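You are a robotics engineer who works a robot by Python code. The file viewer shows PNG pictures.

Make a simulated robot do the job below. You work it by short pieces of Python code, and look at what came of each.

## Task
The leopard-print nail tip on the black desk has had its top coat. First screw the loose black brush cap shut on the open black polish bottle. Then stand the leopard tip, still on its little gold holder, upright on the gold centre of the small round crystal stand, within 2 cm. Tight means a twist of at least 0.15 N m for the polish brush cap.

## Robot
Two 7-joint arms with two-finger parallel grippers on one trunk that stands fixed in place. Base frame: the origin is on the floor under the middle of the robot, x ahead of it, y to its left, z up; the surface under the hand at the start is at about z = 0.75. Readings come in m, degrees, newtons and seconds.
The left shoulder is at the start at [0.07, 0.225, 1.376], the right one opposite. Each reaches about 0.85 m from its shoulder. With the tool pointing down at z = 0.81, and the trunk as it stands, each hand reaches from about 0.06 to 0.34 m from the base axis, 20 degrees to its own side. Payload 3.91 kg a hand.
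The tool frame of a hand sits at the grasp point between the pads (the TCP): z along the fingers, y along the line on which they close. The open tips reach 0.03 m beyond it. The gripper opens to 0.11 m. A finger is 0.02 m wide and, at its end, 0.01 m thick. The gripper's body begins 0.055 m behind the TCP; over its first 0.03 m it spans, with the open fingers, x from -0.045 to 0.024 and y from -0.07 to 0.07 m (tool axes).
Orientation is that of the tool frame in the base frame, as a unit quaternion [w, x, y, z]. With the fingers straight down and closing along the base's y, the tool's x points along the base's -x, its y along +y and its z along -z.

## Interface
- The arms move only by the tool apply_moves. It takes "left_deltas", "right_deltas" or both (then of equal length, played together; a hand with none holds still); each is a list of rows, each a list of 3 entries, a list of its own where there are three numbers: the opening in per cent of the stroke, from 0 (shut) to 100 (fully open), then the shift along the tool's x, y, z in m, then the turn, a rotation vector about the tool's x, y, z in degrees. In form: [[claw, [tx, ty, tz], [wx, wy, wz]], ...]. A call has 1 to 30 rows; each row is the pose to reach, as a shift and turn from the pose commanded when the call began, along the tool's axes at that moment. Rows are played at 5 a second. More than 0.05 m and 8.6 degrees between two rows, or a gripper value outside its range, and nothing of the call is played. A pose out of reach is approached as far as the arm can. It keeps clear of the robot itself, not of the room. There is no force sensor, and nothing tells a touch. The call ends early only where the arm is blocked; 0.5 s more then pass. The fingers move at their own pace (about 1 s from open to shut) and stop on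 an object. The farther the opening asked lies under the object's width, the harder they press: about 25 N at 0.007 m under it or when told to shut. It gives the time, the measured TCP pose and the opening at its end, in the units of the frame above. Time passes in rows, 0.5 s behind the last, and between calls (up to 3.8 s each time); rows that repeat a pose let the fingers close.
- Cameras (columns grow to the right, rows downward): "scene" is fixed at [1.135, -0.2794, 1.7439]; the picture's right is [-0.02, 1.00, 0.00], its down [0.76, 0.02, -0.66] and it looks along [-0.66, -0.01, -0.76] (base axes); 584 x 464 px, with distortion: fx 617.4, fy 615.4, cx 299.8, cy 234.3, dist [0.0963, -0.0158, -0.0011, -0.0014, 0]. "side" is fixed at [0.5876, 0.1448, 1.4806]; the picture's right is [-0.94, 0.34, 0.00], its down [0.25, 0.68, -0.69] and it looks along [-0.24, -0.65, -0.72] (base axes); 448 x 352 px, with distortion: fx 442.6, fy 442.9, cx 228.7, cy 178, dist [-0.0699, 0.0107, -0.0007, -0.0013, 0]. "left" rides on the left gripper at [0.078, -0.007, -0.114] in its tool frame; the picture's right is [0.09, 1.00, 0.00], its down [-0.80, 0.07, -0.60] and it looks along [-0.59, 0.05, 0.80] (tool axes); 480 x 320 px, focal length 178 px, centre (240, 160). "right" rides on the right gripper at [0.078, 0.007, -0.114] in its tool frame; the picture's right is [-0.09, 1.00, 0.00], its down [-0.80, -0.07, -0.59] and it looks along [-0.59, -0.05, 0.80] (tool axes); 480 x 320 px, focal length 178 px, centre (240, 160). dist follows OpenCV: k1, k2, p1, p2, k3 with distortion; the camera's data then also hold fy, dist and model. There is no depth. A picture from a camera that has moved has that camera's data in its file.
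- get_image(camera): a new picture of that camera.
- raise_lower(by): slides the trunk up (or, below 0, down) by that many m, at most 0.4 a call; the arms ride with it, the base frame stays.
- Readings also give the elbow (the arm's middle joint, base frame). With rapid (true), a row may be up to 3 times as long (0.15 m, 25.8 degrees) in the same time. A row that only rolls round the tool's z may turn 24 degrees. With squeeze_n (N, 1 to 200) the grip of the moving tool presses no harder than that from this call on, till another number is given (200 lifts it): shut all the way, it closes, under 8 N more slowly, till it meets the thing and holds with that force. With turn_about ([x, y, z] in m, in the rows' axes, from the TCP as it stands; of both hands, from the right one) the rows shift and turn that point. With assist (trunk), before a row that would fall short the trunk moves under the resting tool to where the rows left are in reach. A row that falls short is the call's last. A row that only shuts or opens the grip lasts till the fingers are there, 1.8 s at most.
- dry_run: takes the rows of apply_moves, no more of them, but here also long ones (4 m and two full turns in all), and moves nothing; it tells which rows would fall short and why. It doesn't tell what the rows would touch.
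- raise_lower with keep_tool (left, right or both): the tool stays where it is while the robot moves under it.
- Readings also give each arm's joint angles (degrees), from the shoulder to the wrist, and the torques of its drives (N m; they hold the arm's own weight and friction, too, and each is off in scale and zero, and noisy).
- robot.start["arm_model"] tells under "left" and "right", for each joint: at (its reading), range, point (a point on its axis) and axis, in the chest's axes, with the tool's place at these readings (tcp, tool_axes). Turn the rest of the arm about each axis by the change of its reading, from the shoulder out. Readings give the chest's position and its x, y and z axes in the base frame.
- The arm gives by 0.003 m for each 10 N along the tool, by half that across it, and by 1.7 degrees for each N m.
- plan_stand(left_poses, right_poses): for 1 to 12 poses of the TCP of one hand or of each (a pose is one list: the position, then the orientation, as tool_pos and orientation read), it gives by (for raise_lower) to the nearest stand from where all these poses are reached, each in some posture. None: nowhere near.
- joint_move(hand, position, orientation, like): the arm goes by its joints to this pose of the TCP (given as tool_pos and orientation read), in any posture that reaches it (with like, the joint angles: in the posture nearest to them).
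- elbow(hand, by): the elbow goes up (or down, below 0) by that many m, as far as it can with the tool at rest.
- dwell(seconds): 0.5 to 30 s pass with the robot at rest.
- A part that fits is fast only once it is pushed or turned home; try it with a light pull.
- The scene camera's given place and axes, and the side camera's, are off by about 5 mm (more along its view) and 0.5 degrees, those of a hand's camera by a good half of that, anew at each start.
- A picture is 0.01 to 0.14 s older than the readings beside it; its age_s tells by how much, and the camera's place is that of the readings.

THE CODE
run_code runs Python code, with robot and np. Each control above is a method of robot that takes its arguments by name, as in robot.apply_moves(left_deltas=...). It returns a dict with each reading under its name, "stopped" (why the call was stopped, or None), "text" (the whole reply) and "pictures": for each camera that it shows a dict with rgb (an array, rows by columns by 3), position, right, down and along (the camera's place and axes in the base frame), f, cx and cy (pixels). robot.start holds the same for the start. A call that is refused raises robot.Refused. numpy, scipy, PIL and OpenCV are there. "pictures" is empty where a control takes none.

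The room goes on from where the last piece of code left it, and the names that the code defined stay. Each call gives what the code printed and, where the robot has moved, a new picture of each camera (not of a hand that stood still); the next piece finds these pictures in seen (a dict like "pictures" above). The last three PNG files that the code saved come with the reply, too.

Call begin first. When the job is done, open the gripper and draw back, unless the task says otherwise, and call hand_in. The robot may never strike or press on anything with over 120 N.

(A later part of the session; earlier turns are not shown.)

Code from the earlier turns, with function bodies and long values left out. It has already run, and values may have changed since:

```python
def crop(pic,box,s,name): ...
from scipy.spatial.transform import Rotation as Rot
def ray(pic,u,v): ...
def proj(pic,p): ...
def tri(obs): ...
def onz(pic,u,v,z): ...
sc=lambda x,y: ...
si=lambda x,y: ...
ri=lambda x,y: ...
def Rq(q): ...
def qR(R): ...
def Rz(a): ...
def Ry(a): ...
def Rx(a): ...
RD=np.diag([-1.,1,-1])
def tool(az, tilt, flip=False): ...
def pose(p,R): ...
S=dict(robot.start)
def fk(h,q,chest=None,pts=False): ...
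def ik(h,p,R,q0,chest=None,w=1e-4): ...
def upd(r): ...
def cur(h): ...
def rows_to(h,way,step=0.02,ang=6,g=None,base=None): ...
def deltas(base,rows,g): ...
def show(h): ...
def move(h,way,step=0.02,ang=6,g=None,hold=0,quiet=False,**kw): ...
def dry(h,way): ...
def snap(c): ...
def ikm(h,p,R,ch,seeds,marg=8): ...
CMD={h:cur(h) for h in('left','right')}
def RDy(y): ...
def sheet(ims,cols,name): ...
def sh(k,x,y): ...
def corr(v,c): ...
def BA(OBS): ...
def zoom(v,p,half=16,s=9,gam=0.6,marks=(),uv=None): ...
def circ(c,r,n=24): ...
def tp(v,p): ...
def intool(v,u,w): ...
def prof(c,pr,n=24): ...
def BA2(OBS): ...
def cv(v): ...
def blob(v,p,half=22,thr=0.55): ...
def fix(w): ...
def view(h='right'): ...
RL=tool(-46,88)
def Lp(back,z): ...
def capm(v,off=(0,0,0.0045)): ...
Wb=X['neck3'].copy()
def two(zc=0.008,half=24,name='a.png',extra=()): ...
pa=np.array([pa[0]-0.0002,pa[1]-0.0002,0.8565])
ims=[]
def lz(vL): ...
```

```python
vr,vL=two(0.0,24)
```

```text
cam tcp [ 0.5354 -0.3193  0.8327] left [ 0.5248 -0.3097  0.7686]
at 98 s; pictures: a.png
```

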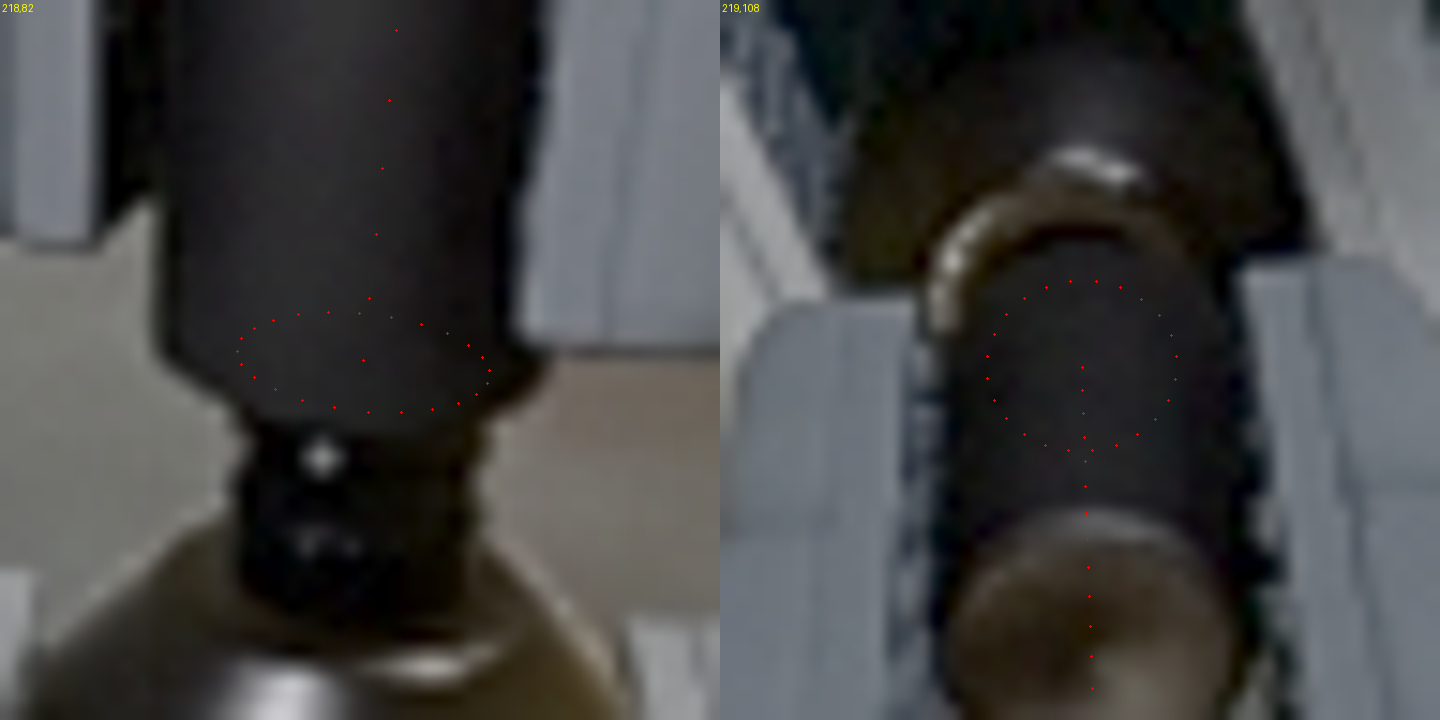

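```python
pa[2]=0.836
move('right',[(pa,RDy(298))],step=0.002,hold=1)
pa[:2]+=0.0009*RL[:2,1]
move('right',[(pa,RDy(298))],step=0.002,hold=1)
ims=[]
for z in(0.834,0.832,0.830,0.828):
    pa[2]=z
    move('right',[(pa,RDy(298))],step=0.002,hold=2)
    vL=view('left');vr=view();print(z,vr['tcp']);ims.append(lz(vL))
    if S['right_tool_pos'][2]-z>0.0012: break
sheet(ims,3,'b.png')
vr,vL=two(0.0,24)
```

```text
right pos [ 0.5334 -0.3194  0.8349] err [-0.1656 -0.6529 -1.1   ] rot err [ 0.06  0.1  -0.1 ] gap 0.018 q [-51.6, 144.2, 27.7, 91.5, -51.8, 29.1, -159.0] tq [18.71, 4.34, 3.38, -2.79, -0.13, -0.06, 0.01] stop None chest 1.0961
right pos [ 0.5337 -0.3196  0.8358] err [ 0.7818 -0.2277 -0.2   ] rot err [ 0.06  0.1  -0.1 ] gap 0.018 q [-51.6, 144.1, 27.6, 91.5, -51.8, 29.1, -159.1] tq [18.71, 4.3, 3.24, -3.01, 0.05, -0.03, -0.05] stop None chest 1.0961
right pos [ 0.5329 -0.3211  0.8331] err [-0.0182 -1.7277 -0.9   ] rot err [ 0.06  0.1  -0.1 ] gap 0.018 q [-51.7, 144.1, 27.6, 91.4, -51.7, 29.0, -159.1] tq [18.34, 5.42, 3.5, -2.72, -0.03, -0.09, 0.0] stop None chest 1.0961
0.834 [ 0.5322 -0.3205  0.8327]
right pos [ 0.5337 -0.3207  0.8312] err [ 0.7818 -1.3277 -0.8   ] rot err [ 0.06  0.1  -0.1 ] gap 0.018 q [-52.0, 144.1, 27.6, 91.3, -51.4, 28.9, -159.0] tq [18.36, 5.59, 3.47, -2.66, -0.05, -0.14, 0.0] stop None chest 1.0961
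0.832 [ 0.5334 -0.321   0.8303]
right pos [ 0.5335 -0.3196  0.8289] err [ 0.5818 -0.2277 -1.1   ] rot err [ 0.06  0.1  -0.1 ] gap 0.018 q [-52.3, 144.2, 27.6, 91.3, -51.2, 28.7, -158.9] tq [18.89, 4.32, 3.47, -2.79, -0.07, -0.05, -0.02] stop None chest 1.0961
0.83 [ 0.534  -0.3203  0.8284]
right pos [ 0.5336 -0.3196  0.8276] err [ 0.6818 -0.2277 -0.4   ] rot err [ 0.02  0.26 -0.1 ] gap 0.018 q [-52.6, 144.3, 27.5, 91.2, -51.1, 28.7, -158.9] tq [18.65, 4.08, 3.24, -2.41, 0.0, -0.17, -0.02] stop None chest 1.0961
0.828 [ 0.5338 -0.3199  0.8273]
cam tcp [ 0.5338 -0.3199  0.8273] left [ 0.5246 -0.3099  0.7687]
at 102 s; pictures: scene, right, left, side, b.png, a.png
```

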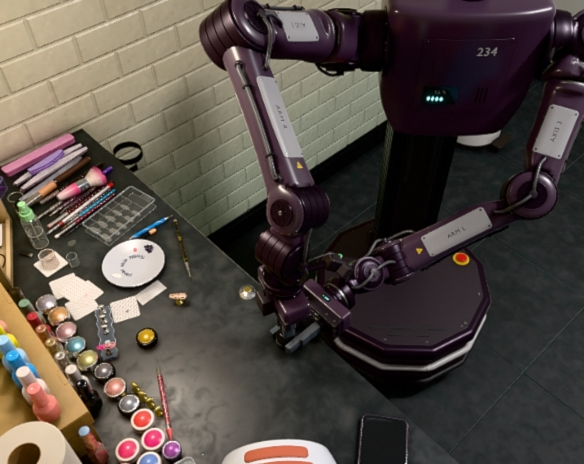

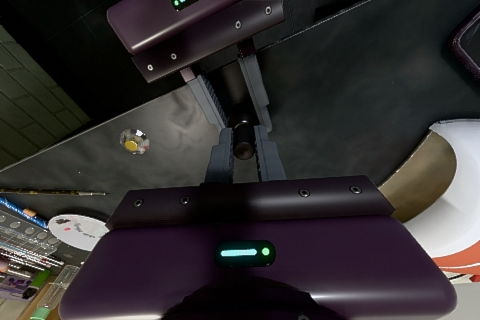

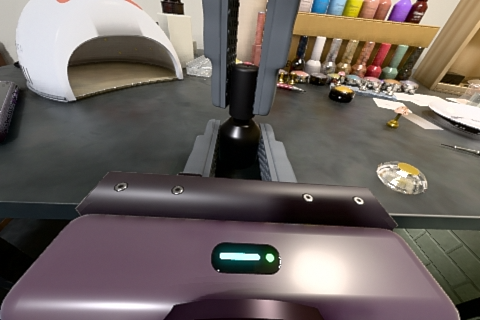

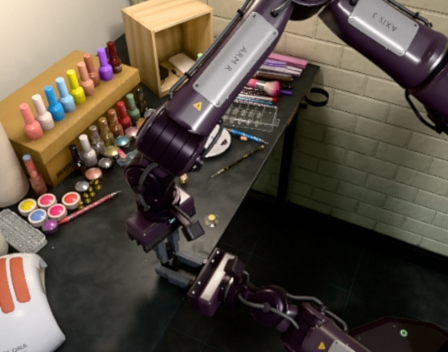

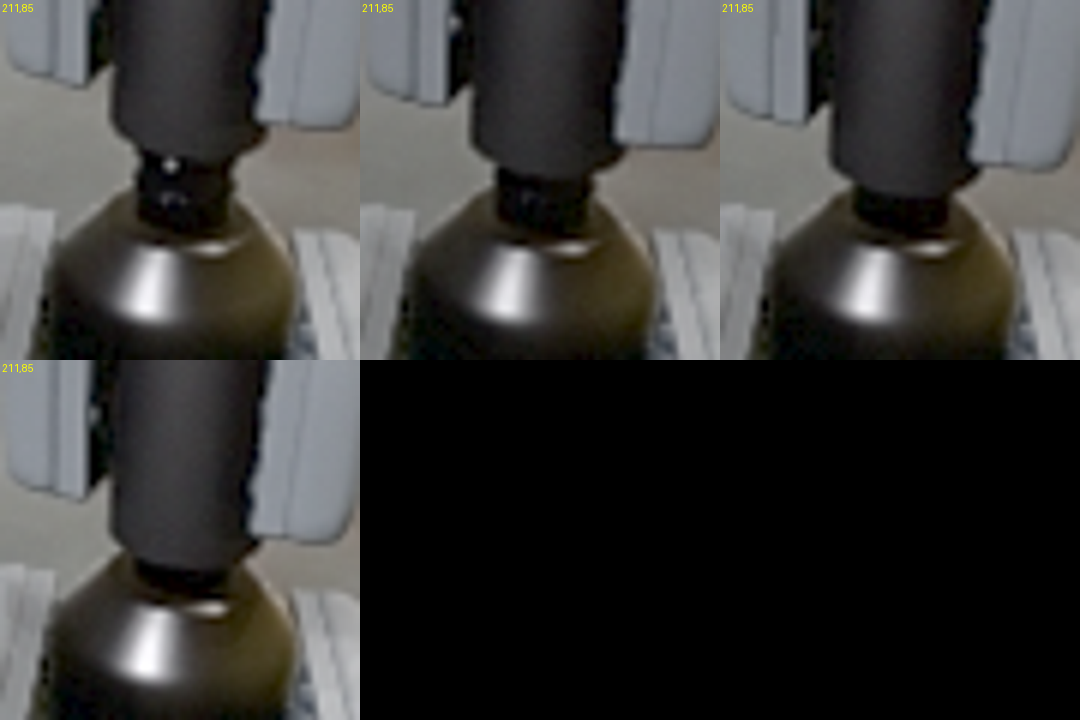

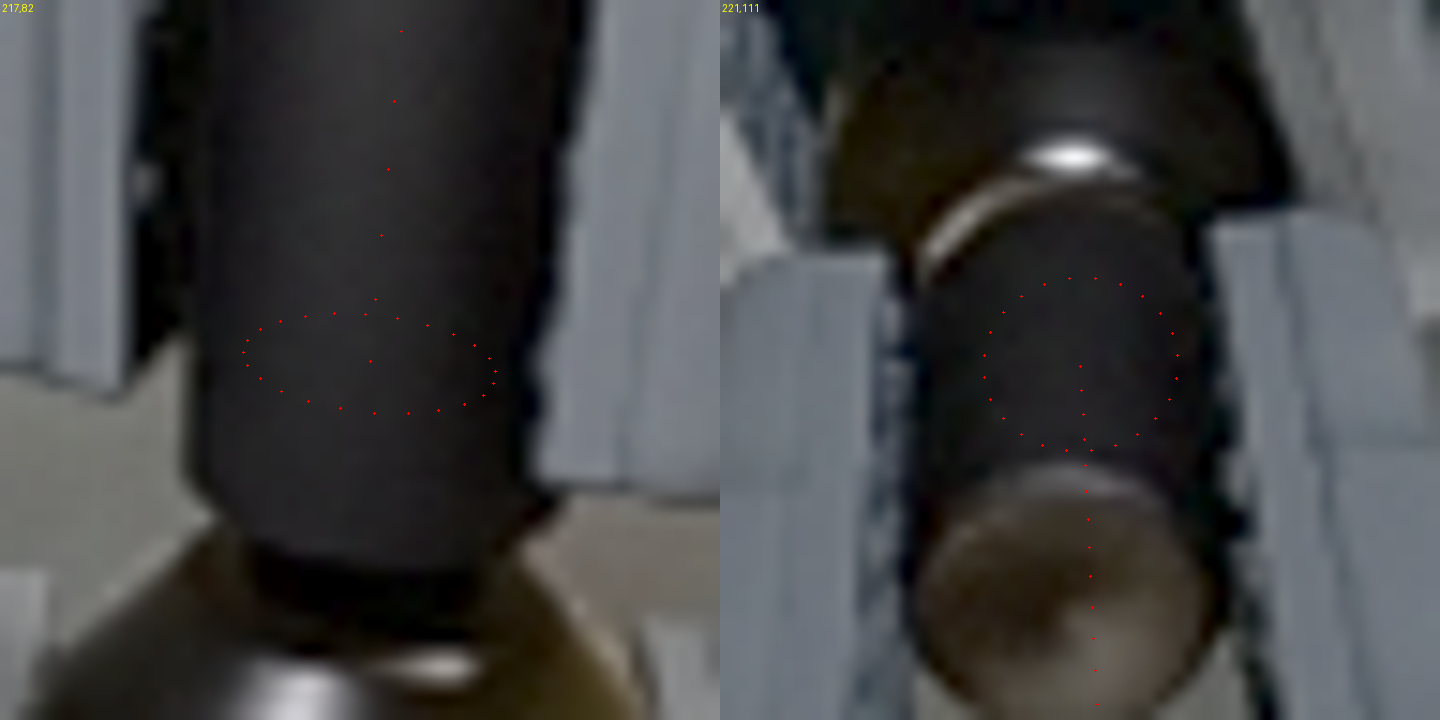

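```python
pa[2]=0.8262
move('right',[(pa,RDy(298))],step=0.002,hold=2)
ims=[lz(view('left'))]
yaw=298
def turn(d,dz=0,ang=5,hold=1):
    global yaw
    yaw-=d;pa[2]+=dz
    move('right',[(pa.copy(),RDy(yaw))],ang=ang,hold=hold,quiet=True)
    p,R=cur('right');e=Rot.from_matrix(R@CMD['right'][1].T).as_rotvec(degrees=True)
    print('yaw',yaw,'cmdz',round(pa[2],4),'pos',p,'roterr',e.round(2),'gap',S['right_finger_gap'],'tq',S['right_joint torques'],'| L',S['left_finger_gap'],S['left_joint torques'][3:],S['stopped'])
for i in range(4):
    turn(30,-0.0002);ims.append(lz(view('left')))
sheet(ims,3,'a.png')
```

```text
right pos [ 0.5337 -0.3195  0.8276] err [ 0.7818 -0.1277  1.4   ] rot err [ 0.02  0.26 -0.1 ] gap 0.018 q [-52.6, 144.3, 27.5, 91.1, -51.1, 28.8, -158.9] tq [16.01, 5.19, 2.97, -2.4, 0.19, -0.09, 0.0] stop None chest 1.0962
yaw 268 cmdz 0.826 pos [ 0.5341 -0.3197  0.8273] roterr [-0.24  0.09 -0.43] gap 0.018 tq [16.3, 5.1, 3.56, -2.39, 0.33, -0.19, 0.03] | L 0.0318 [4.75, 1.42, 0.28, -0.02] None
yaw 238 cmdz 0.8258 pos [ 0.5341 -0.3198  0.827 ] roterr [ 0.   0.  -0.1] gap 0.018 tq [16.36, 4.29, 3.85, -1.98, 0.38, -0.03, 0.02] | L 0.0318 [4.9, 1.3, 0.47, -0.03] None
yaw 208 cmdz 0.8256 pos [ 0.533  -0.3202  0.8267] roterr [0.11 0.03 0.02] gap 0.018 tq [15.88, 4.64, 3.44, -2.07, 0.49, -0.41, -0.05] | L 0.0318 [4.85, 1.52, 0.67, 0.02] None
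yaw 178 cmdz 0.8254 pos [ 0.5347 -0.3192  0.8262] roterr [-0.01 -0.46 -0.18] gap 0.018 tq [16.17, 3.87, 3.92, -1.06, -0.32, 0.07, 0.03] | L 0.0318 [4.05, 1.6, 0.42, 0.06] None
at 109 s; pictures: scene, right, left, side, a.png
```

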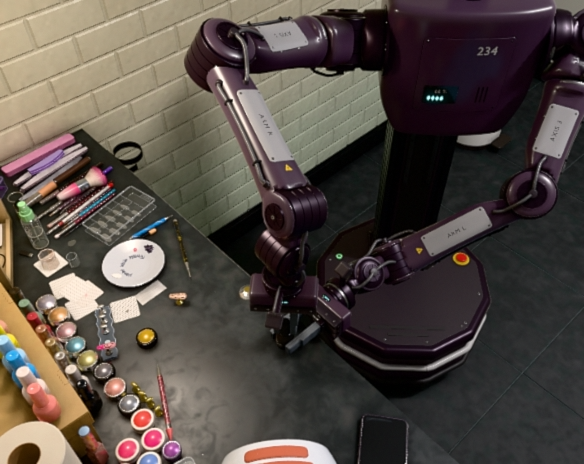

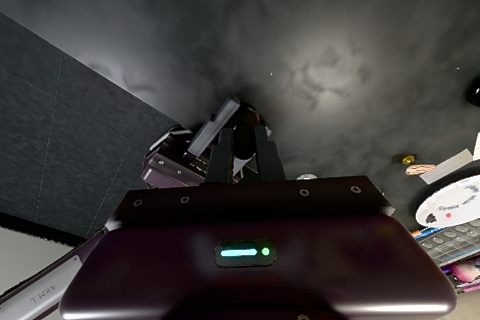

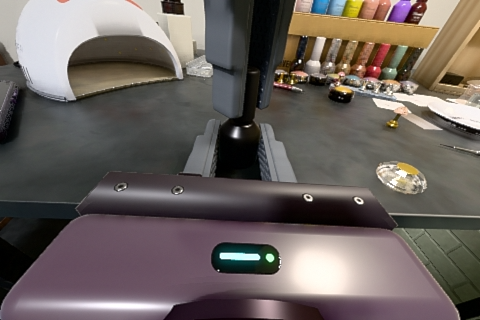

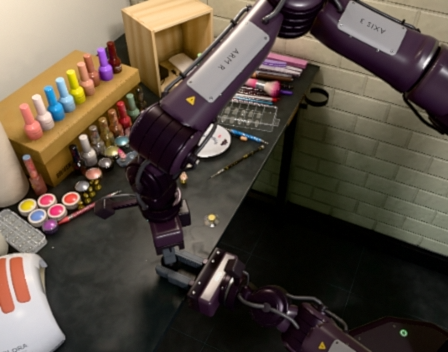

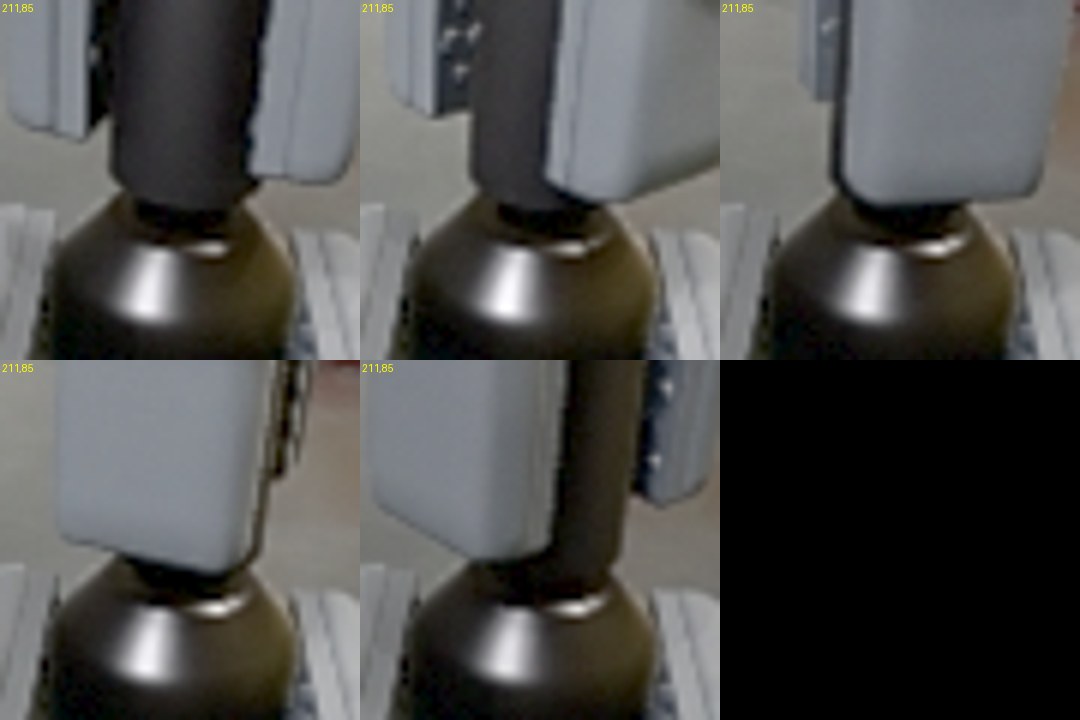

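```python
ims=[]
for i in range(6):
    turn(25,-0.00025);ims.append(lz(view('left')))
    if abs(S['right_joint torques'][6])>0.14 or S['stopped']: break
sheet(ims,3,'a.png')
```

```text
yaw 153 cmdz 0.8252 pos [ 0.5348 -0.3191  0.8258] roterr [ 0.14 -0.39  0.07] gap 0.018 tq [15.36, 3.93, 4.06, -1.38, 0.18, 0.03, -0.01] | L 0.0318 [4.18, 1.5, 0.36, -0.01] None
yaw 128 cmdz 0.8249 pos [ 0.5336 -0.3193  0.8256] roterr [ 0.11 -0.31 -0.36] gap 0.018 tq [16.33, 3.96, 4.14, -1.65, 0.1, -0.01, 0.02] | L 0.0318 [4.0, 1.58, 0.55, 0.01] None
yaw 103 cmdz 0.8247 pos [ 0.5335 -0.3194  0.8254] roterr [-0.11 -0.5  -0.09] gap 0.018 tq [16.6, 4.93, 4.34, -1.58, -0.08, -0.02, 0.05] | L 0.0318 [4.06, 1.6, 0.47, 0.04] None
yaw 78 cmdz 0.8244 pos [ 0.5335 -0.3195  0.8251] roterr [-0.03 -0.32 -0.25] gap 0.018 tq [17.09, 4.37, 3.97, -1.32, -0.09, 0.08, 0.05] | L 0.0318 [4.67, 1.63, 0.34, 0.01] None
yaw 53 cmdz 0.8242 pos [ 0.5339 -0.3203  0.824 ] roterr [-0.21 -0.36 -0.13] gap 0.018 tq [16.27, 3.39, 3.72, -2.01, -0.3, -0.08, 0.03] | L 0.0318 [3.98, 1.57, 0.35, 0.02] None
yaw 28 cmdz 0.8239 pos [ 0.5341 -0.3199  0.8237] roterr [-0.39 -0.33  0.13] gap 0.018 tq [16.28, 3.9, 4.23, -1.37, 0.17, -0.04, -0.01] | L 0.0318 [4.25, 1.57, 0.51, 0.03] None
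at 117 s; pictures: scene, right, side, a.png
```

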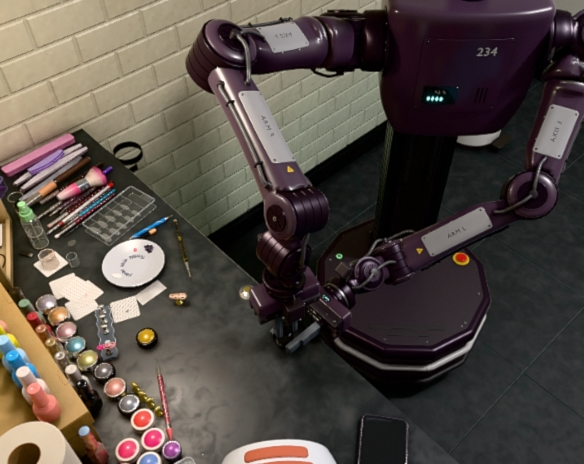

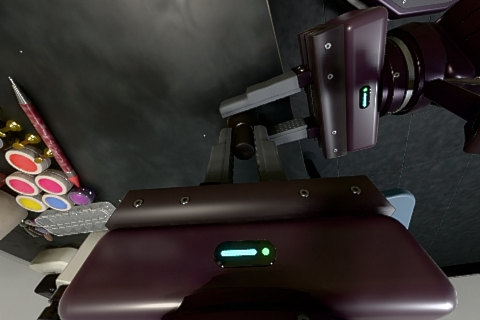

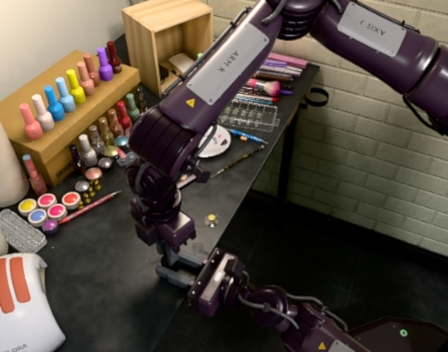

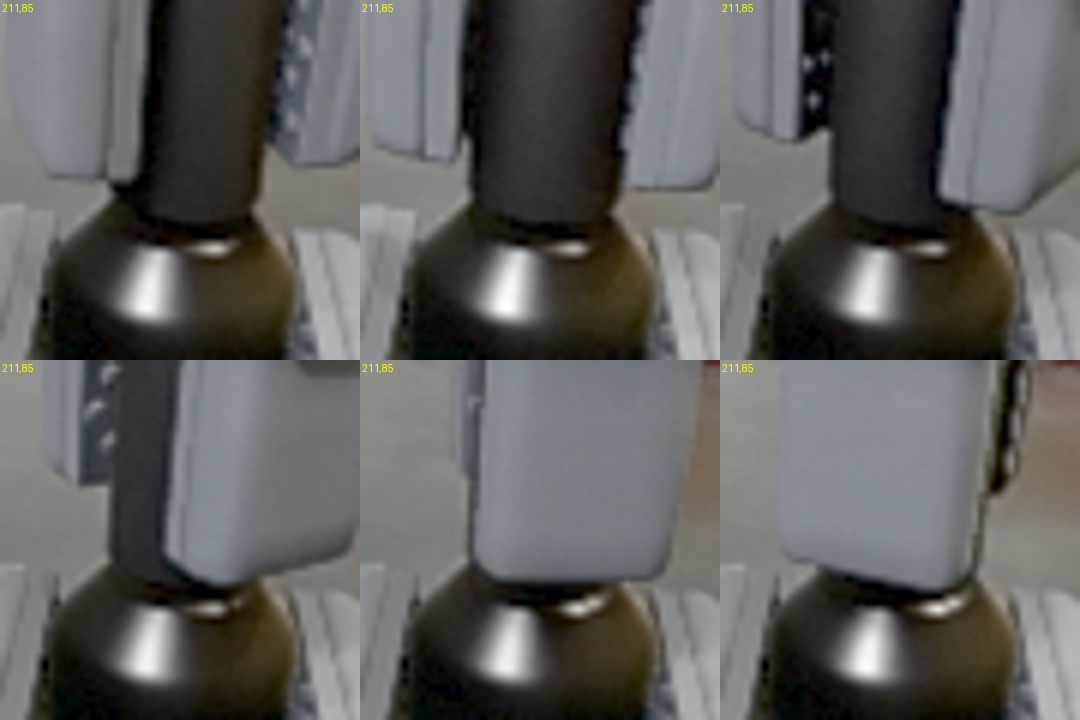

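```python
ims=[]
for i in range(6):
    turn(8,-0.00008,ang=4)
    if abs(S['right_joint torques'][6])>0.2 or S['stopped']: break
print(S['right_joint angles'])
lz(view('left')).save('a.png')
```

```text
yaw 20 cmdz 0.8238 pos [ 0.5342 -0.3199  0.8236] roterr [-0.21 -0.15 -0.08] gap 0.018 tq [16.14, 5.23, 3.89, -1.6, 0.91, 0.02, 0.08] | L 0.0318 [4.72, 1.68, 0.75, -0.02] None
yaw 12 cmdz 0.8237 pos [ 0.534  -0.3201  0.8235] roterr [-0.09 -0.24 -0.07] gap 0.018 tq [16.54, 2.88, 3.78, -1.79, -0.13, -0.32, 0.06] | L 0.0318 [4.42, 1.6, 0.47, 0.04] None
yaw 4 cmdz 0.8237 pos [ 0.5344 -0.3203  0.8238] roterr [-0.23 -0.12 -0.33] gap 0.018 tq [16.66, 5.21, 4.2, -2.07, 0.46, -0.19, 0.03] | L 0.0318 [5.5, 1.33, 0.57, 0.05] None
yaw -4 cmdz 0.8236 pos [ 0.5344 -0.3201  0.8238] roterr [-0.35 -0.22 -0.13] gap 0.018 tq [16.21, 5.12, 4.05, -1.61, 0.16, 0.1, 0.06] | L 0.0318 [5.32, 1.23, 0.52, 0.06] None
yaw -12 cmdz 0.8235 pos [ 0.5345 -0.3201  0.8237] roterr [-0.35 -0.08 -0.4 ] gap 0.018 tq [16.47, 3.58, 4.2, -1.66, 0.05, 0.01, 0.06] | L 0.0318 [4.76, 1.36, 0.57, 0.02] None
yaw -20 cmdz 0.8234 pos [ 0.5345 -0.3201  0.8236] roterr [-0.34  0.06 -0.28] gap 0.018 tq [15.82, 3.8, 4.08, -1.4, 0.06, 0.14, 0.05] | L 0.0318 [4.56, 1.44, 0.55, 0.03] None
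[-63.5, 135.6, 47.3, 87.9, -67.3, 18.9, 150.7]
at 122 s; pictures: scene, right, side, a.png
```

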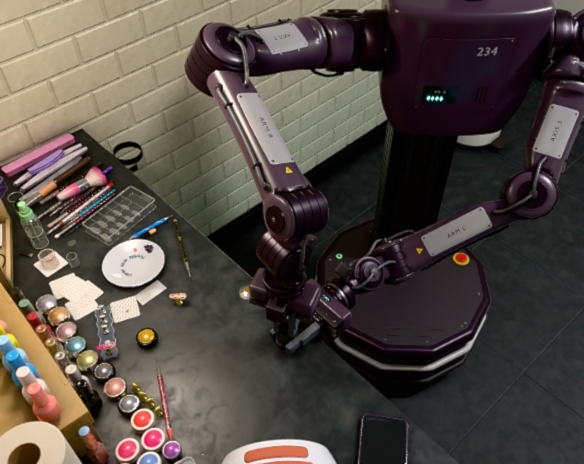

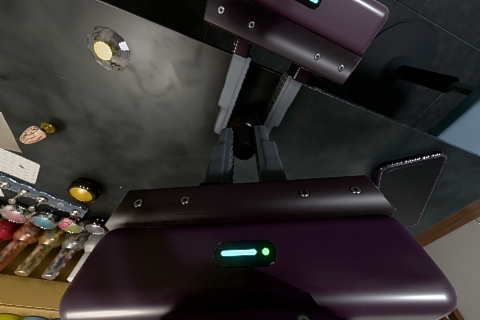

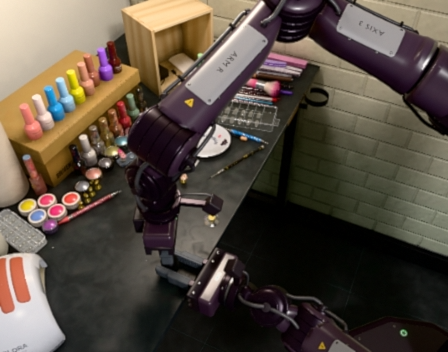

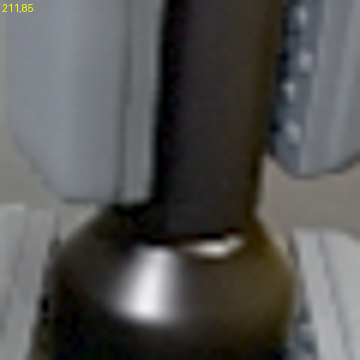

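```python
def tq(n=6):
    a=[];b=[]
    for i in range(n):
        upd(robot.dwell(seconds=0.5));a.append(S['right_joint torques']);b.append(S['left_joint torques'])
    print('R',np.mean(a,0).round(3),'sd7',np.std(a,0)[6].round(3),'L',np.mean(b,0).round(2));return np.mean(a,0)[6]
tq()
pa[:2]=[0.5335,-0.3195];pa[2]=0.8245
move('right',[(pa.copy(),RDy(yaw))],hold=1)
move('right',[(pa.copy(),RDy(yaw))],g=32,hold=3)
tq()
yaw=100
move('right',[(pa.copy(),RDy(yaw))],ang=8,hold=2)
vr=view();vL=view('left')
sheet([zoom(cv(vr),Wb+[0,0,0.0],36,10,0.55,capm(vr)[:2]),zoom(cv(vL),Wb+[0,0,-0.003],45,8,0.6)],2,'a.png')
```

```text
R [16.347  4.283  3.977 -1.262  0.173  0.132  0.003] sd7 0.012 L [13.29 -8.76  5.05  4.66  1.43  0.52  0.01]
right pos [ 0.5346 -0.32    0.8236] err [ 1.1 -0.5 -0.9] rot err [-0.34  0.06 -0.39] gap 0.018 q [-63.6, 135.7, 47.3, 87.6, -67.4, 19.1, 150.6] tq [17.51, 5.04, 4.49, -1.95, 0.39, -0.06, -0.05] stop None chest 1.0978
right pos [ 0.5345 -0.3199  0.8236] err [ 1.  -0.4 -0.9] rot err [-0.17 -0.32 -0.39] gap 0.035 q [-63.4, 135.3, 47.4, 88.2, -67.1, 18.6, 150.8] tq [18.32, 3.8, 4.5, -1.77, -0.05, -0.08, -0.03] stop None chest 1.0957
R [18.347  4.127  4.402 -1.873 -0.062 -0.085 -0.017] sd7 0.007 L [12.85 -7.9   5.01  4.08  1.44  0.28  0.07]
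right pos [ 0.5337 -0.3195  0.8229] err [ 0.2  0.  -1.6] rot err [ 0.    0.   -0.18] gap 0.035 q [-53.7, 143.6, 28.9, 90.8, -52.2, 27.6, 38.4] tq [18.35, 4.28, 3.59, -2.66, -0.01, -0.18, 0.06] stop None chest 1.0954
at 133 s; pictures: scene, right, side, a.png
```

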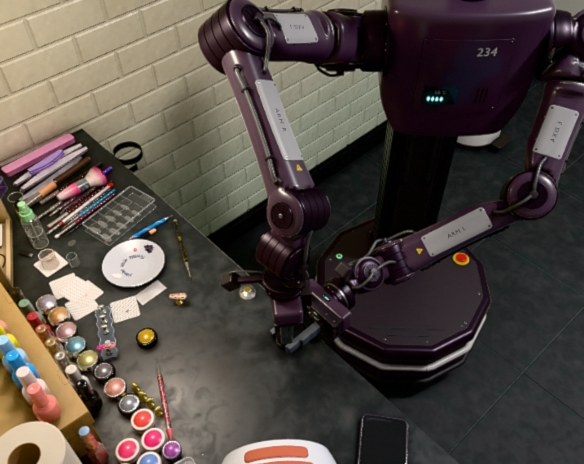

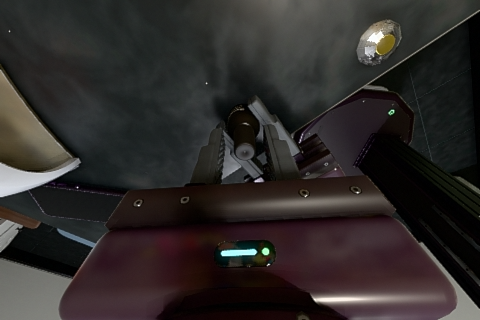

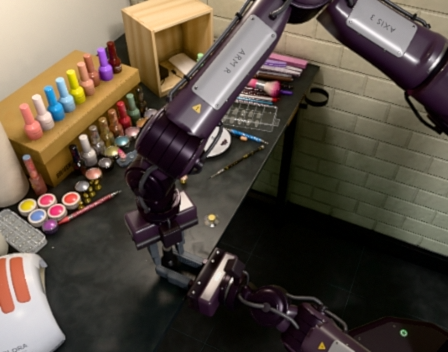

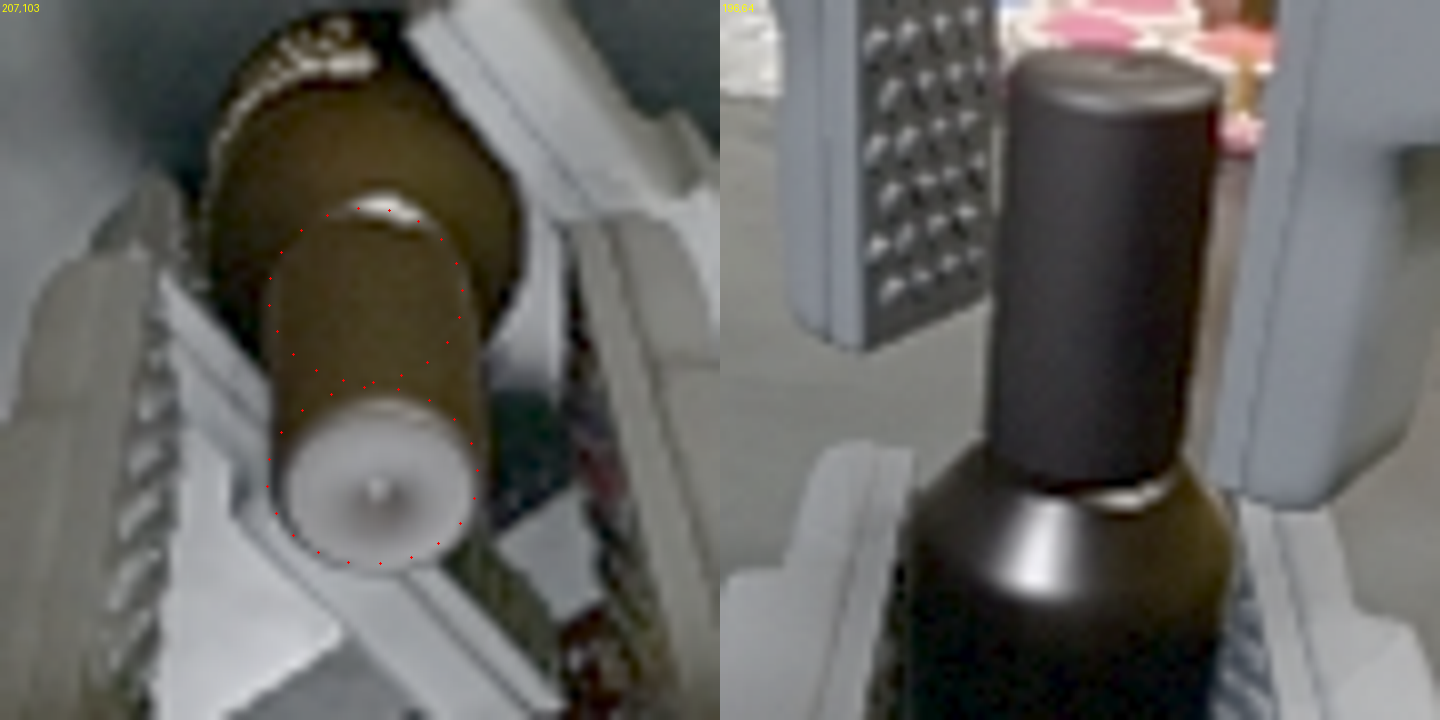

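```python
yaw=170
pa[:2]=[0.5333,-0.3195]
move('right',[(pa.copy(),RDy(yaw))],ang=8,hold=1,g=22)
move('right',[(pa.copy(),RDy(yaw))],g=0,hold=6,squeeze_n=200)
tq(3)
for i in range(12):
    turn(10,-0.0001,ang=4)
    if abs(S['right_joint torques'][6])>0.2 or S['stopped']: break
tq(4)
lz(view('left')).save('a.png')
```

```text
right pos [ 0.5343 -0.3206  0.824 ] err [ 1.  -1.1 -0.5] rot err [-0.48 -0.19 -0.1 ] gap 0.0242 q [-54.0, 143.3, 29.5, 90.8, -52.9, 27.1, -32.0] tq [18.76, 5.1, 3.34, -2.55, -0.18, -0.17, 0.06] stop None chest 1.0958
right pos [ 0.5343 -0.3204  0.824 ] err [ 1.  -0.9 -0.5] rot err [-0.34  0.03 -0.1 ] gap 0.018 q [-54.0, 143.4, 29.6, 90.7, -52.9, 27.2, -32.0] tq [18.35, 4.8, 3.41, -2.8, -0.13, -0.14, -0.02] stop None chest 1.0958
R [18.463  4.76   3.487 -2.697 -0.08  -0.127 -0.013] sd7 0.005 L [12.83 -7.97  4.95  4.15  1.41  0.31  0.07]
yaw 160 cmdz 0.8244 pos [ 0.5347 -0.3192  0.8237] roterr [-0.38 -0.17 -0.04] gap 0.018 tq [18.4, 3.95, 3.61, -2.11, -0.19, 0.0, 0.06] | L 0.0318 [3.84, 1.42, 0.02, 0.09] None
yaw 150 cmdz 0.8243 pos [ 0.5351 -0.3195  0.8236] roterr [-0.25 -0.05  0.09] gap 0.018 tq [17.93, 3.99, 3.78, -2.73, -0.36, 0.02, 0.13] | L 0.0318 [3.84, 1.42, 0.04, 0.11] None
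yaw 140 cmdz 0.8242 pos [ 0.5351 -0.3193  0.8236] roterr [-0.19 -0.18 -0.24] gap 0.018 tq [18.48, 4.37, 4.02, -2.34, 0.09, -0.14, 0.28] | L 0.0318 [3.8, 1.51, 0.18, 0.1] None
R [18.518  4.692  4.077 -2.362  0.18  -0.048  0.2  ] sd7 0.014 L [12.71 -8.26  4.94  4.29  1.34  0.21  0.11]
at 144 s; pictures: scene, right, side, a.png
```

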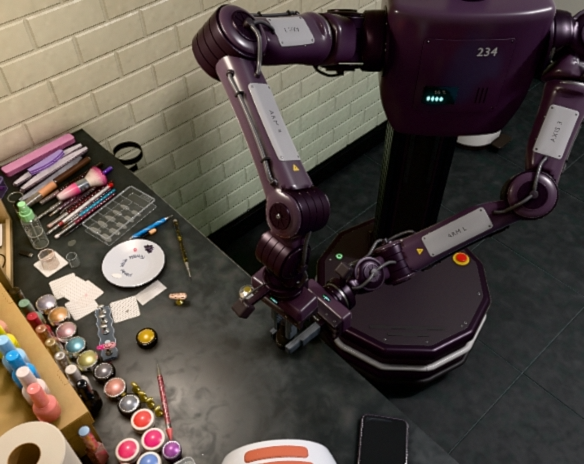

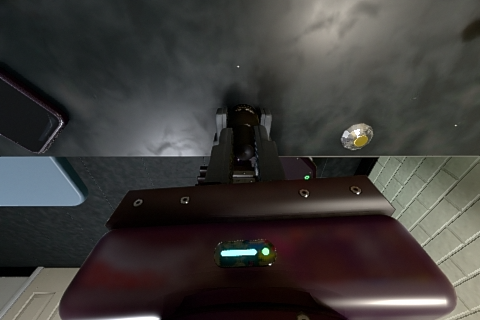

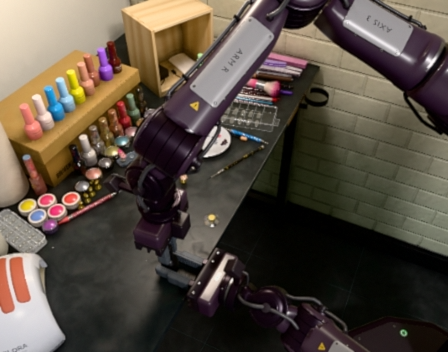

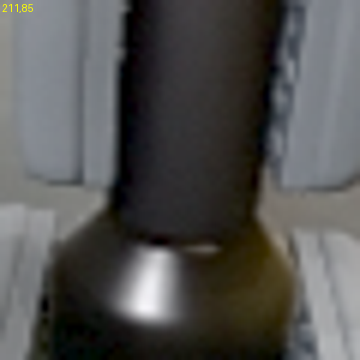

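```python
turn(4,0,ang=2)
t1=tq(6)
```

```text
yaw 136 cmdz 0.8242 pos [ 0.5352 -0.3194  0.8235] roterr [-0.26 -0.02  0.42] gap 0.018 tq [17.84, 4.24, 4.33, -2.19, 0.04, 0.09, 0.3] | L 0.0318 [3.85, 1.33, 0.3, 0.07] None
R [18.305  5.02   4.183 -2.18   0.127  0.085  0.237] sd7 0.017 L [12.85 -8.57  5.    4.25  1.35  0.26  0.03]
at 148 s; pictures: scene, right, left, side
```

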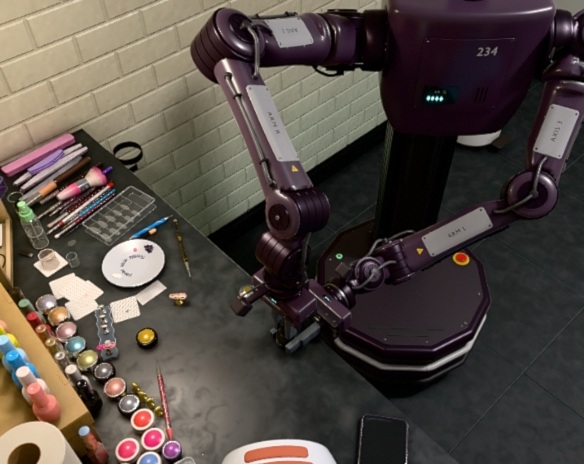

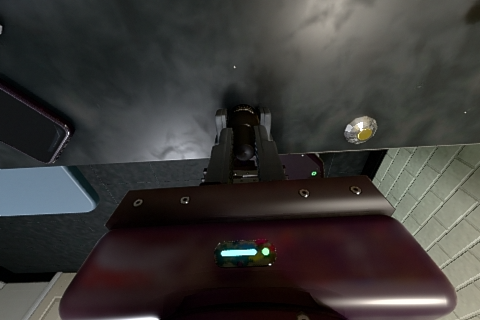

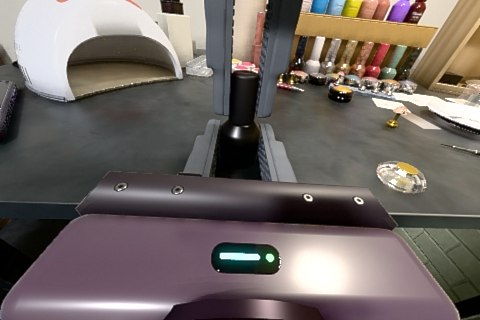

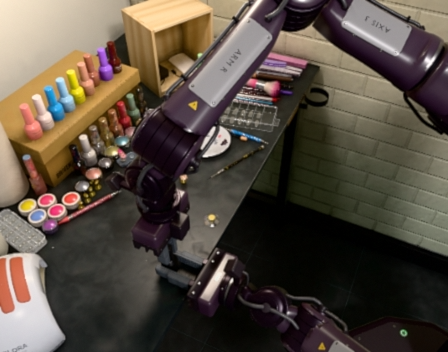

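```python
move('left',[CMD['left']],g=62,hold=4)
move('left',[(Lp(0.085,0.772),RL),(Lp(0.13,0.80),RL)],step=0.012,hold=1)
vr0=view();z0=S['right_tool_pos'][2];print(vr0['tcp'],z0)
move('right',[(pa+[0,0,0.025],RDy(yaw))],step=0.006,hold=2)
vL=view('left');vr=view()
sheet([zoom(cv(vL),Wb+[0,0,0.015],45,8,0.6),zoom(cv(vr),vr['tcp']-[0,0,0.03],36,10,0.55)],2,'a.png')
```

```text
left pos [ 0.5224 -0.3098  0.7699] err [-1.4652 -2.0689  0.9   ] rot err [ 0.26 -0.09  0.15] gap 0.068 q [45.5, -12.9, -99.5, 52.5, 34.8, -12.9, -125.2] tq [13.36, -8.3, 5.33, 4.27, 1.65, 0.39, 0.09] stop None chest 1.0974
left pos [ 0.4452 -0.2272  0.8003] err [ 0.64  -1.467  0.3  ] rot err [ 0.34 -0.12  0.22] gap 0.068 q [45.7, 7.1, -104.8, 88.2, 45.0, -24.1, -137.7] tq [11.15, -4.64, 6.27, 5.51, 1.43, 0.57, 0.05] stop None chest 1.0969
[ 0.5335 -0.3197  0.8235] 0.8246
right pos [ 0.5336 -0.3193  0.8482] err [ 0.3  0.2 -1. ] rot err [-0.4  -0.08  0.06] gap 0.018 q [-54.4, 139.7, 36.6, 90.1, -61.5, 25.9, -2.2] tq [18.41, 4.52, 4.15, -2.57, -0.04, -0.14, -0.01] stop None chest 1.0969
at 154 s; pictures: scene, right, left, side, a.png
```

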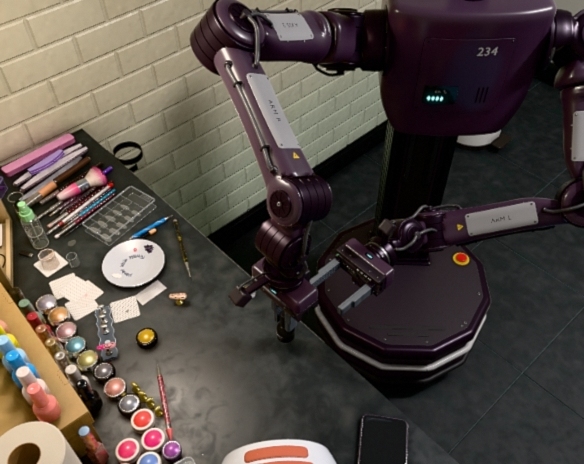

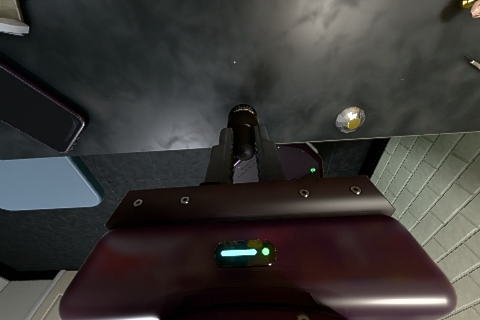

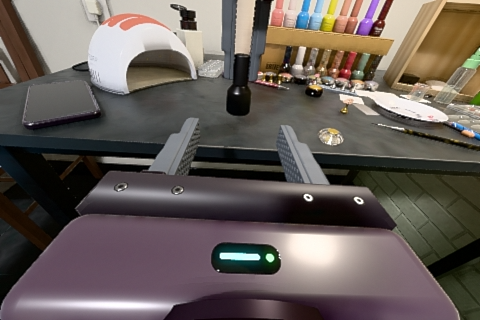

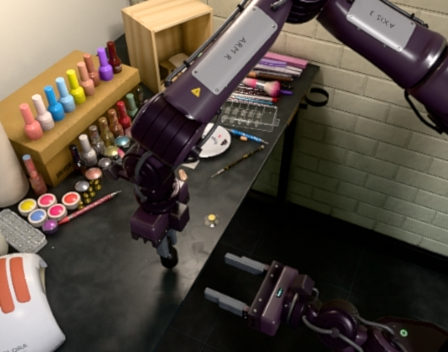

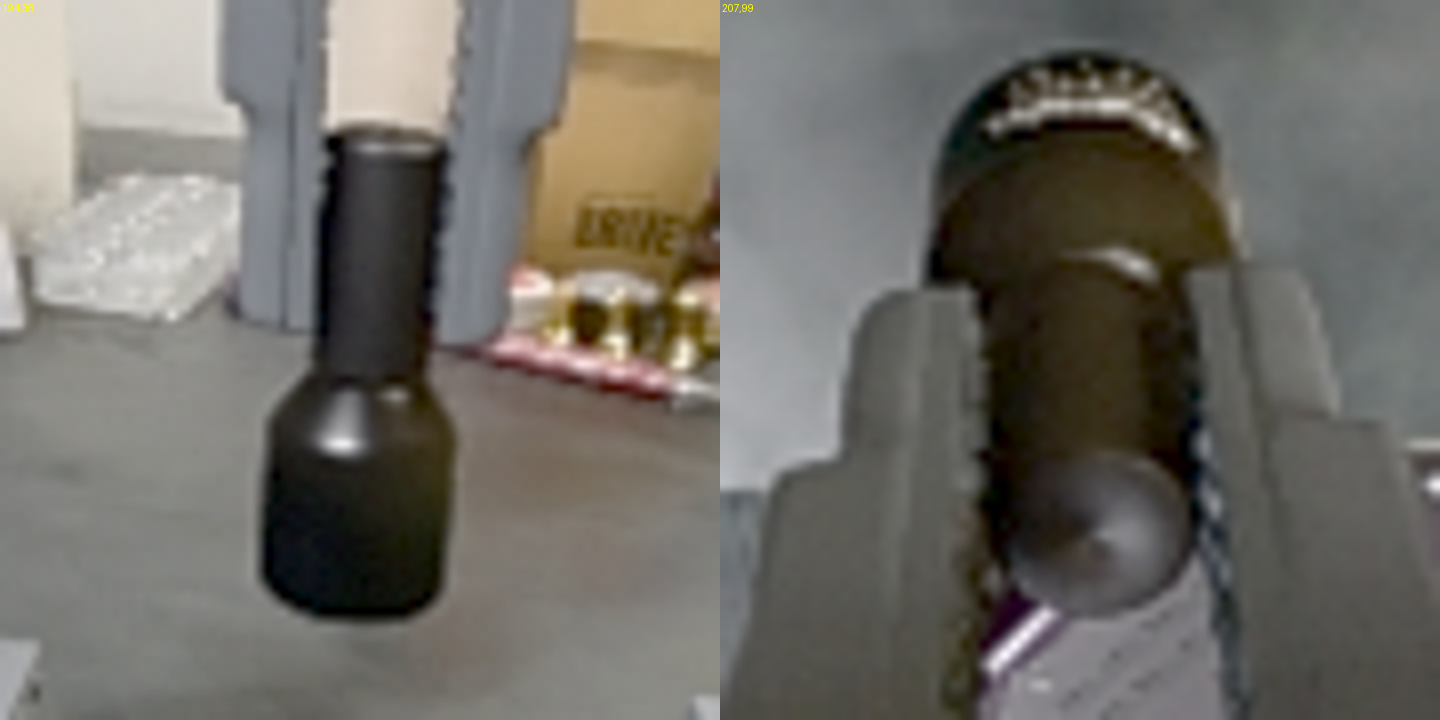

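```python
BF=np.array([0.544,-0.484])
way=[((*BF,0.85),RDy(yaw)),((*BF,0.830),RDy(yaw))]
dry('right',way)
move('right',way,step=0.014,hold=1)
move('right',[((*BF,0.8245),RDy(yaw))],step=0.002,hold=2)
print(view()['tcp'])
move('right',[((*BF,0.8245),RDy(yaw))],g=35,hold=4)
move('right',[((*BF,0.885),RDy(yaw))],step=0.012,hold=1)
vL=view('left');vr=view()
sheet([zoom(cv(vL),[*BF,0.78],36,10,0.6),zoom(cv(vr),[*BF,0.79],36,10,0.55)],2,'a.png')
```

```text
every row is in reach
right pos [ 0.5449 -0.4857  0.8311] err [ 0.9 -1.7  1.1] rot err [-0.3  -0.13  0.06] gap 0.018 q [-57.0, 135.3, 22.9, 69.7, -56.3, 35.0, -24.0] tq [18.3, 7.27, 3.2, -3.39, 0.05, -0.18, 0.02] stop None chest 1.0971
right pos [ 0.5444 -0.4831  0.8247] err [0.4 0.9 0.2] rot err [-0.4  -0.08 -0.05] gap 0.018 q [-57.6, 135.2, 23.0, 69.7, -55.8, 34.7, -23.6] tq [18.42, 8.56, 2.97, -3.42, 0.03, -0.12, 0.02] stop None chest 1.0971
[ 0.5448 -0.4842  0.8236]
right pos [ 0.5448 -0.4831  0.8244] err [ 0.8  0.9 -0.1] rot err [-0.26 -0.02 -0.05] gap 0.0389 q [-57.8, 135.3, 23.0, 69.5, -55.7, 34.8, -23.7] tq [18.58, 7.47, 3.01, -3.33, -0.07, -0.11, -0.03] stop None chest 1.0971
right pos [ 0.5452 -0.4843  0.8849] err [ 1.2 -0.3 -0.1] rot err [-0.26 -0.02  0.06] gap 0.0389 q [-50.6, 136.4, 22.6, 69.2, -63.6, 38.2, -28.0] tq [18.55, 8.62, 2.86, -3.32, -0.18, -0.19, 0.03] stop None chest 1.0956
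at 161 s; pictures: scene, right, side, a.png
```

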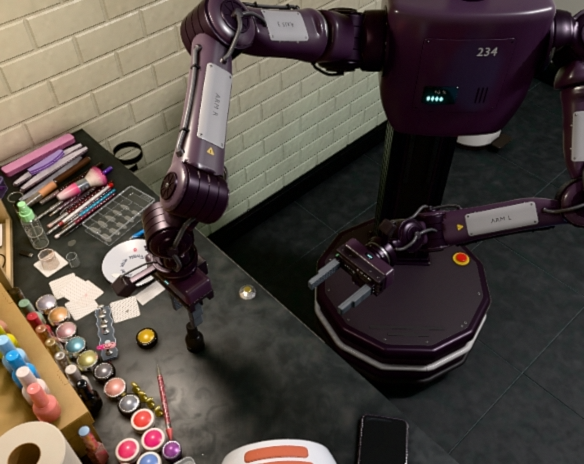

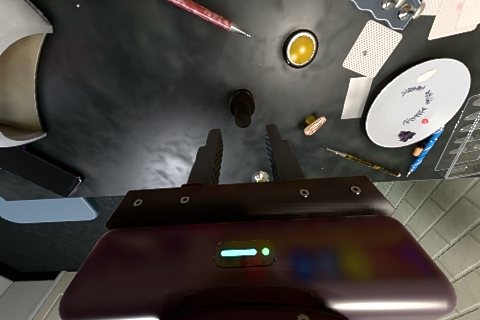

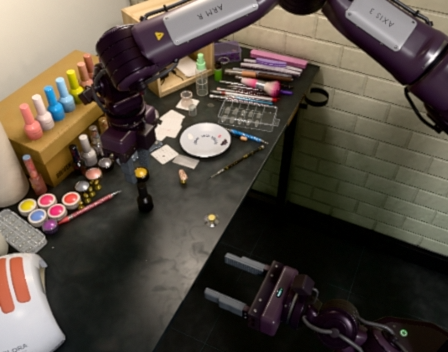

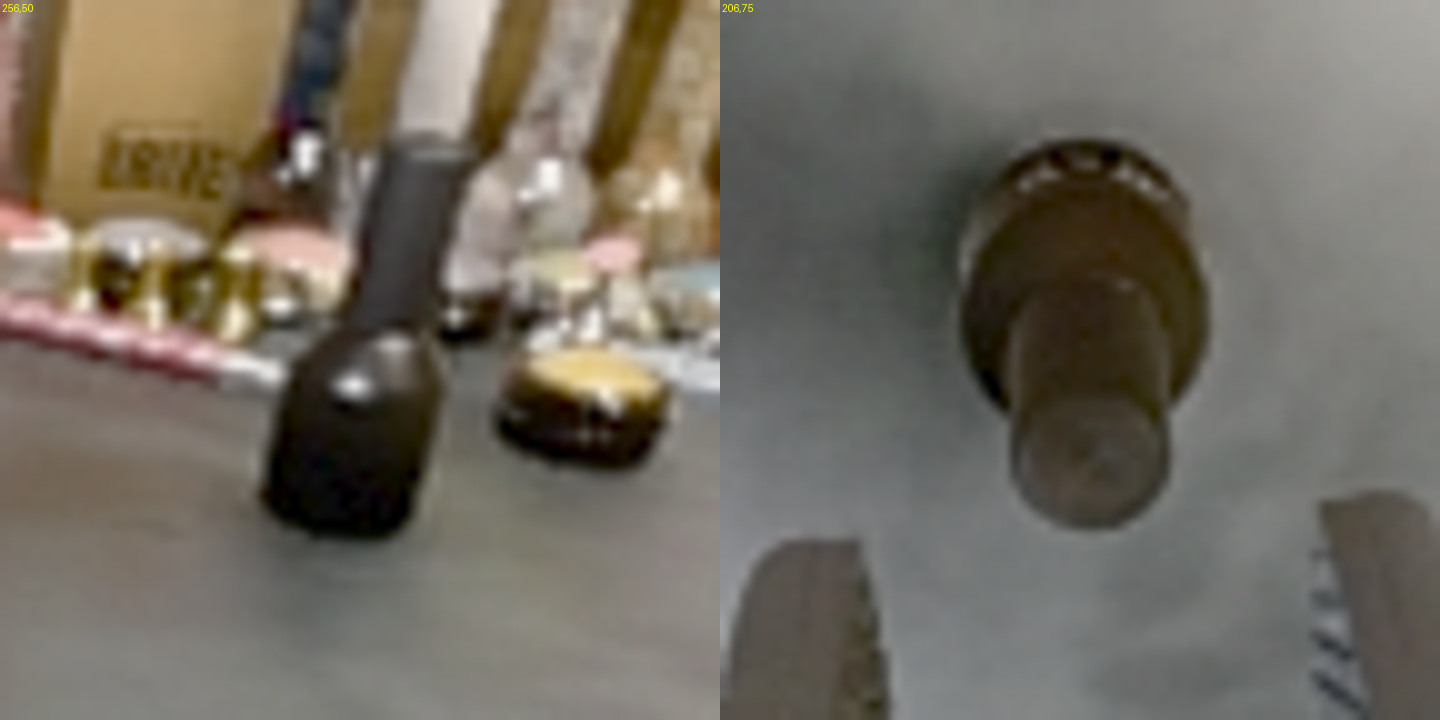

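```python
N=np.array([0.449,-0.529,0.765])
def RT(yaw,t): return Rz(yaw)@Ry(-t)@RD
way=[((0.47,-0.50,0.90),RDy(90)),((0.44,-0.52,0.89),RDy(0)),((0.43,-0.529,0.87),RT(0,45)),((0.445,-0.529,0.805),RT(0,45))]
r=dry('right',way)
q=S['right_joint angles']
for p,R in rows_to('right',way,0.05,20):
    q,e=ik('right',p,R,q);J=fk('right',q,None,True)[2];print(p,q.round(0),round(e,3),J[3].round(2),J[4].round(2))
```

```text
every row is in reach
[ 0.5193 -0.4893  0.89  ] [-47. 131.  24.  74. -68.  34. -15.] 0.0 [ 0.23 -0.45  1.22] [ 0.51 -0.45  1.14]
[ 0.4947 -0.4947  0.895 ] [-42. 126.  25.  78. -72.  30.  -2.] 0.0 [ 0.21 -0.46  1.22] [ 0.49 -0.46  1.15]
[ 0.47 -0.5   0.9 ] [-37. 120.  25.  83. -76.  25.  12.] 0.0 [ 0.18 -0.48  1.21] [ 0.46 -0.47  1.16]
[ 0.464 -0.504  0.898] [-37. 118.  26.  83. -78.  24.  29.] 0.0 [ 0.18 -0.48  1.2 ] [ 0.46 -0.47  1.16]
[ 0.458 -0.508  0.896] [-37. 116.  27.  83. -80.  22.  46.] 0.0 [ 0.17 -0.49  1.2 ] [ 0.45 -0.48  1.16]
[ 0.452 -0.512  0.894] [-37. 114.  29.  84. -81.  20.  62.] 0.0 [ 0.16 -0.49  1.19] [ 0.45 -0.49  1.15]
[ 0.446 -0.516  0.892] [-36. 112.  28.  84. -82.  19.  80.] 0.0 [ 0.16 -0.5   1.18] [ 0.44 -0.49  1.15]
[ 0.44 -0.52  0.89] [-34. 111.  27.  85. -82.  18.  97.] 0.0 [ 0.15 -0.5   1.18] [ 0.44 -0.5   1.15]
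[ 0.4367 -0.523   0.8833] [  6. 107. -14.  99. -65.  13. 102.] 0.0 [ 0.08 -0.51  1.18] [ 0.37 -0.51  1.14]
[ 0.4333 -0.526   0.8767] [ 24. 117. -45. 110. -35.  10. 106.] 0.0 [ 0.04 -0.5   1.21] [ 0.3  -0.51  1.1 ]
[ 0.43  -0.529  0.87 ] [ 31. 121. -64. 116.  -9.   4. 102.] 0.0 [ 0.01 -0.49  1.22] [ 0.24 -0.52  1.06]
[ 0.4375 -0.529   0.8375] [ 29. 116. -66. 113.  -6.   2. 100.] 0.0 [ 0.02 -0.5   1.2 ] [ 0.25 -0.53  1.02]
[ 0.445 -0.529  0.805] [ 28. 110. -67. 109.  -5.   0.  98.] 0.0 [ 0.04 -0.51  1.18] [ 0.26 -0.53  0.99]
at 161 s; pictures: scene, side
```

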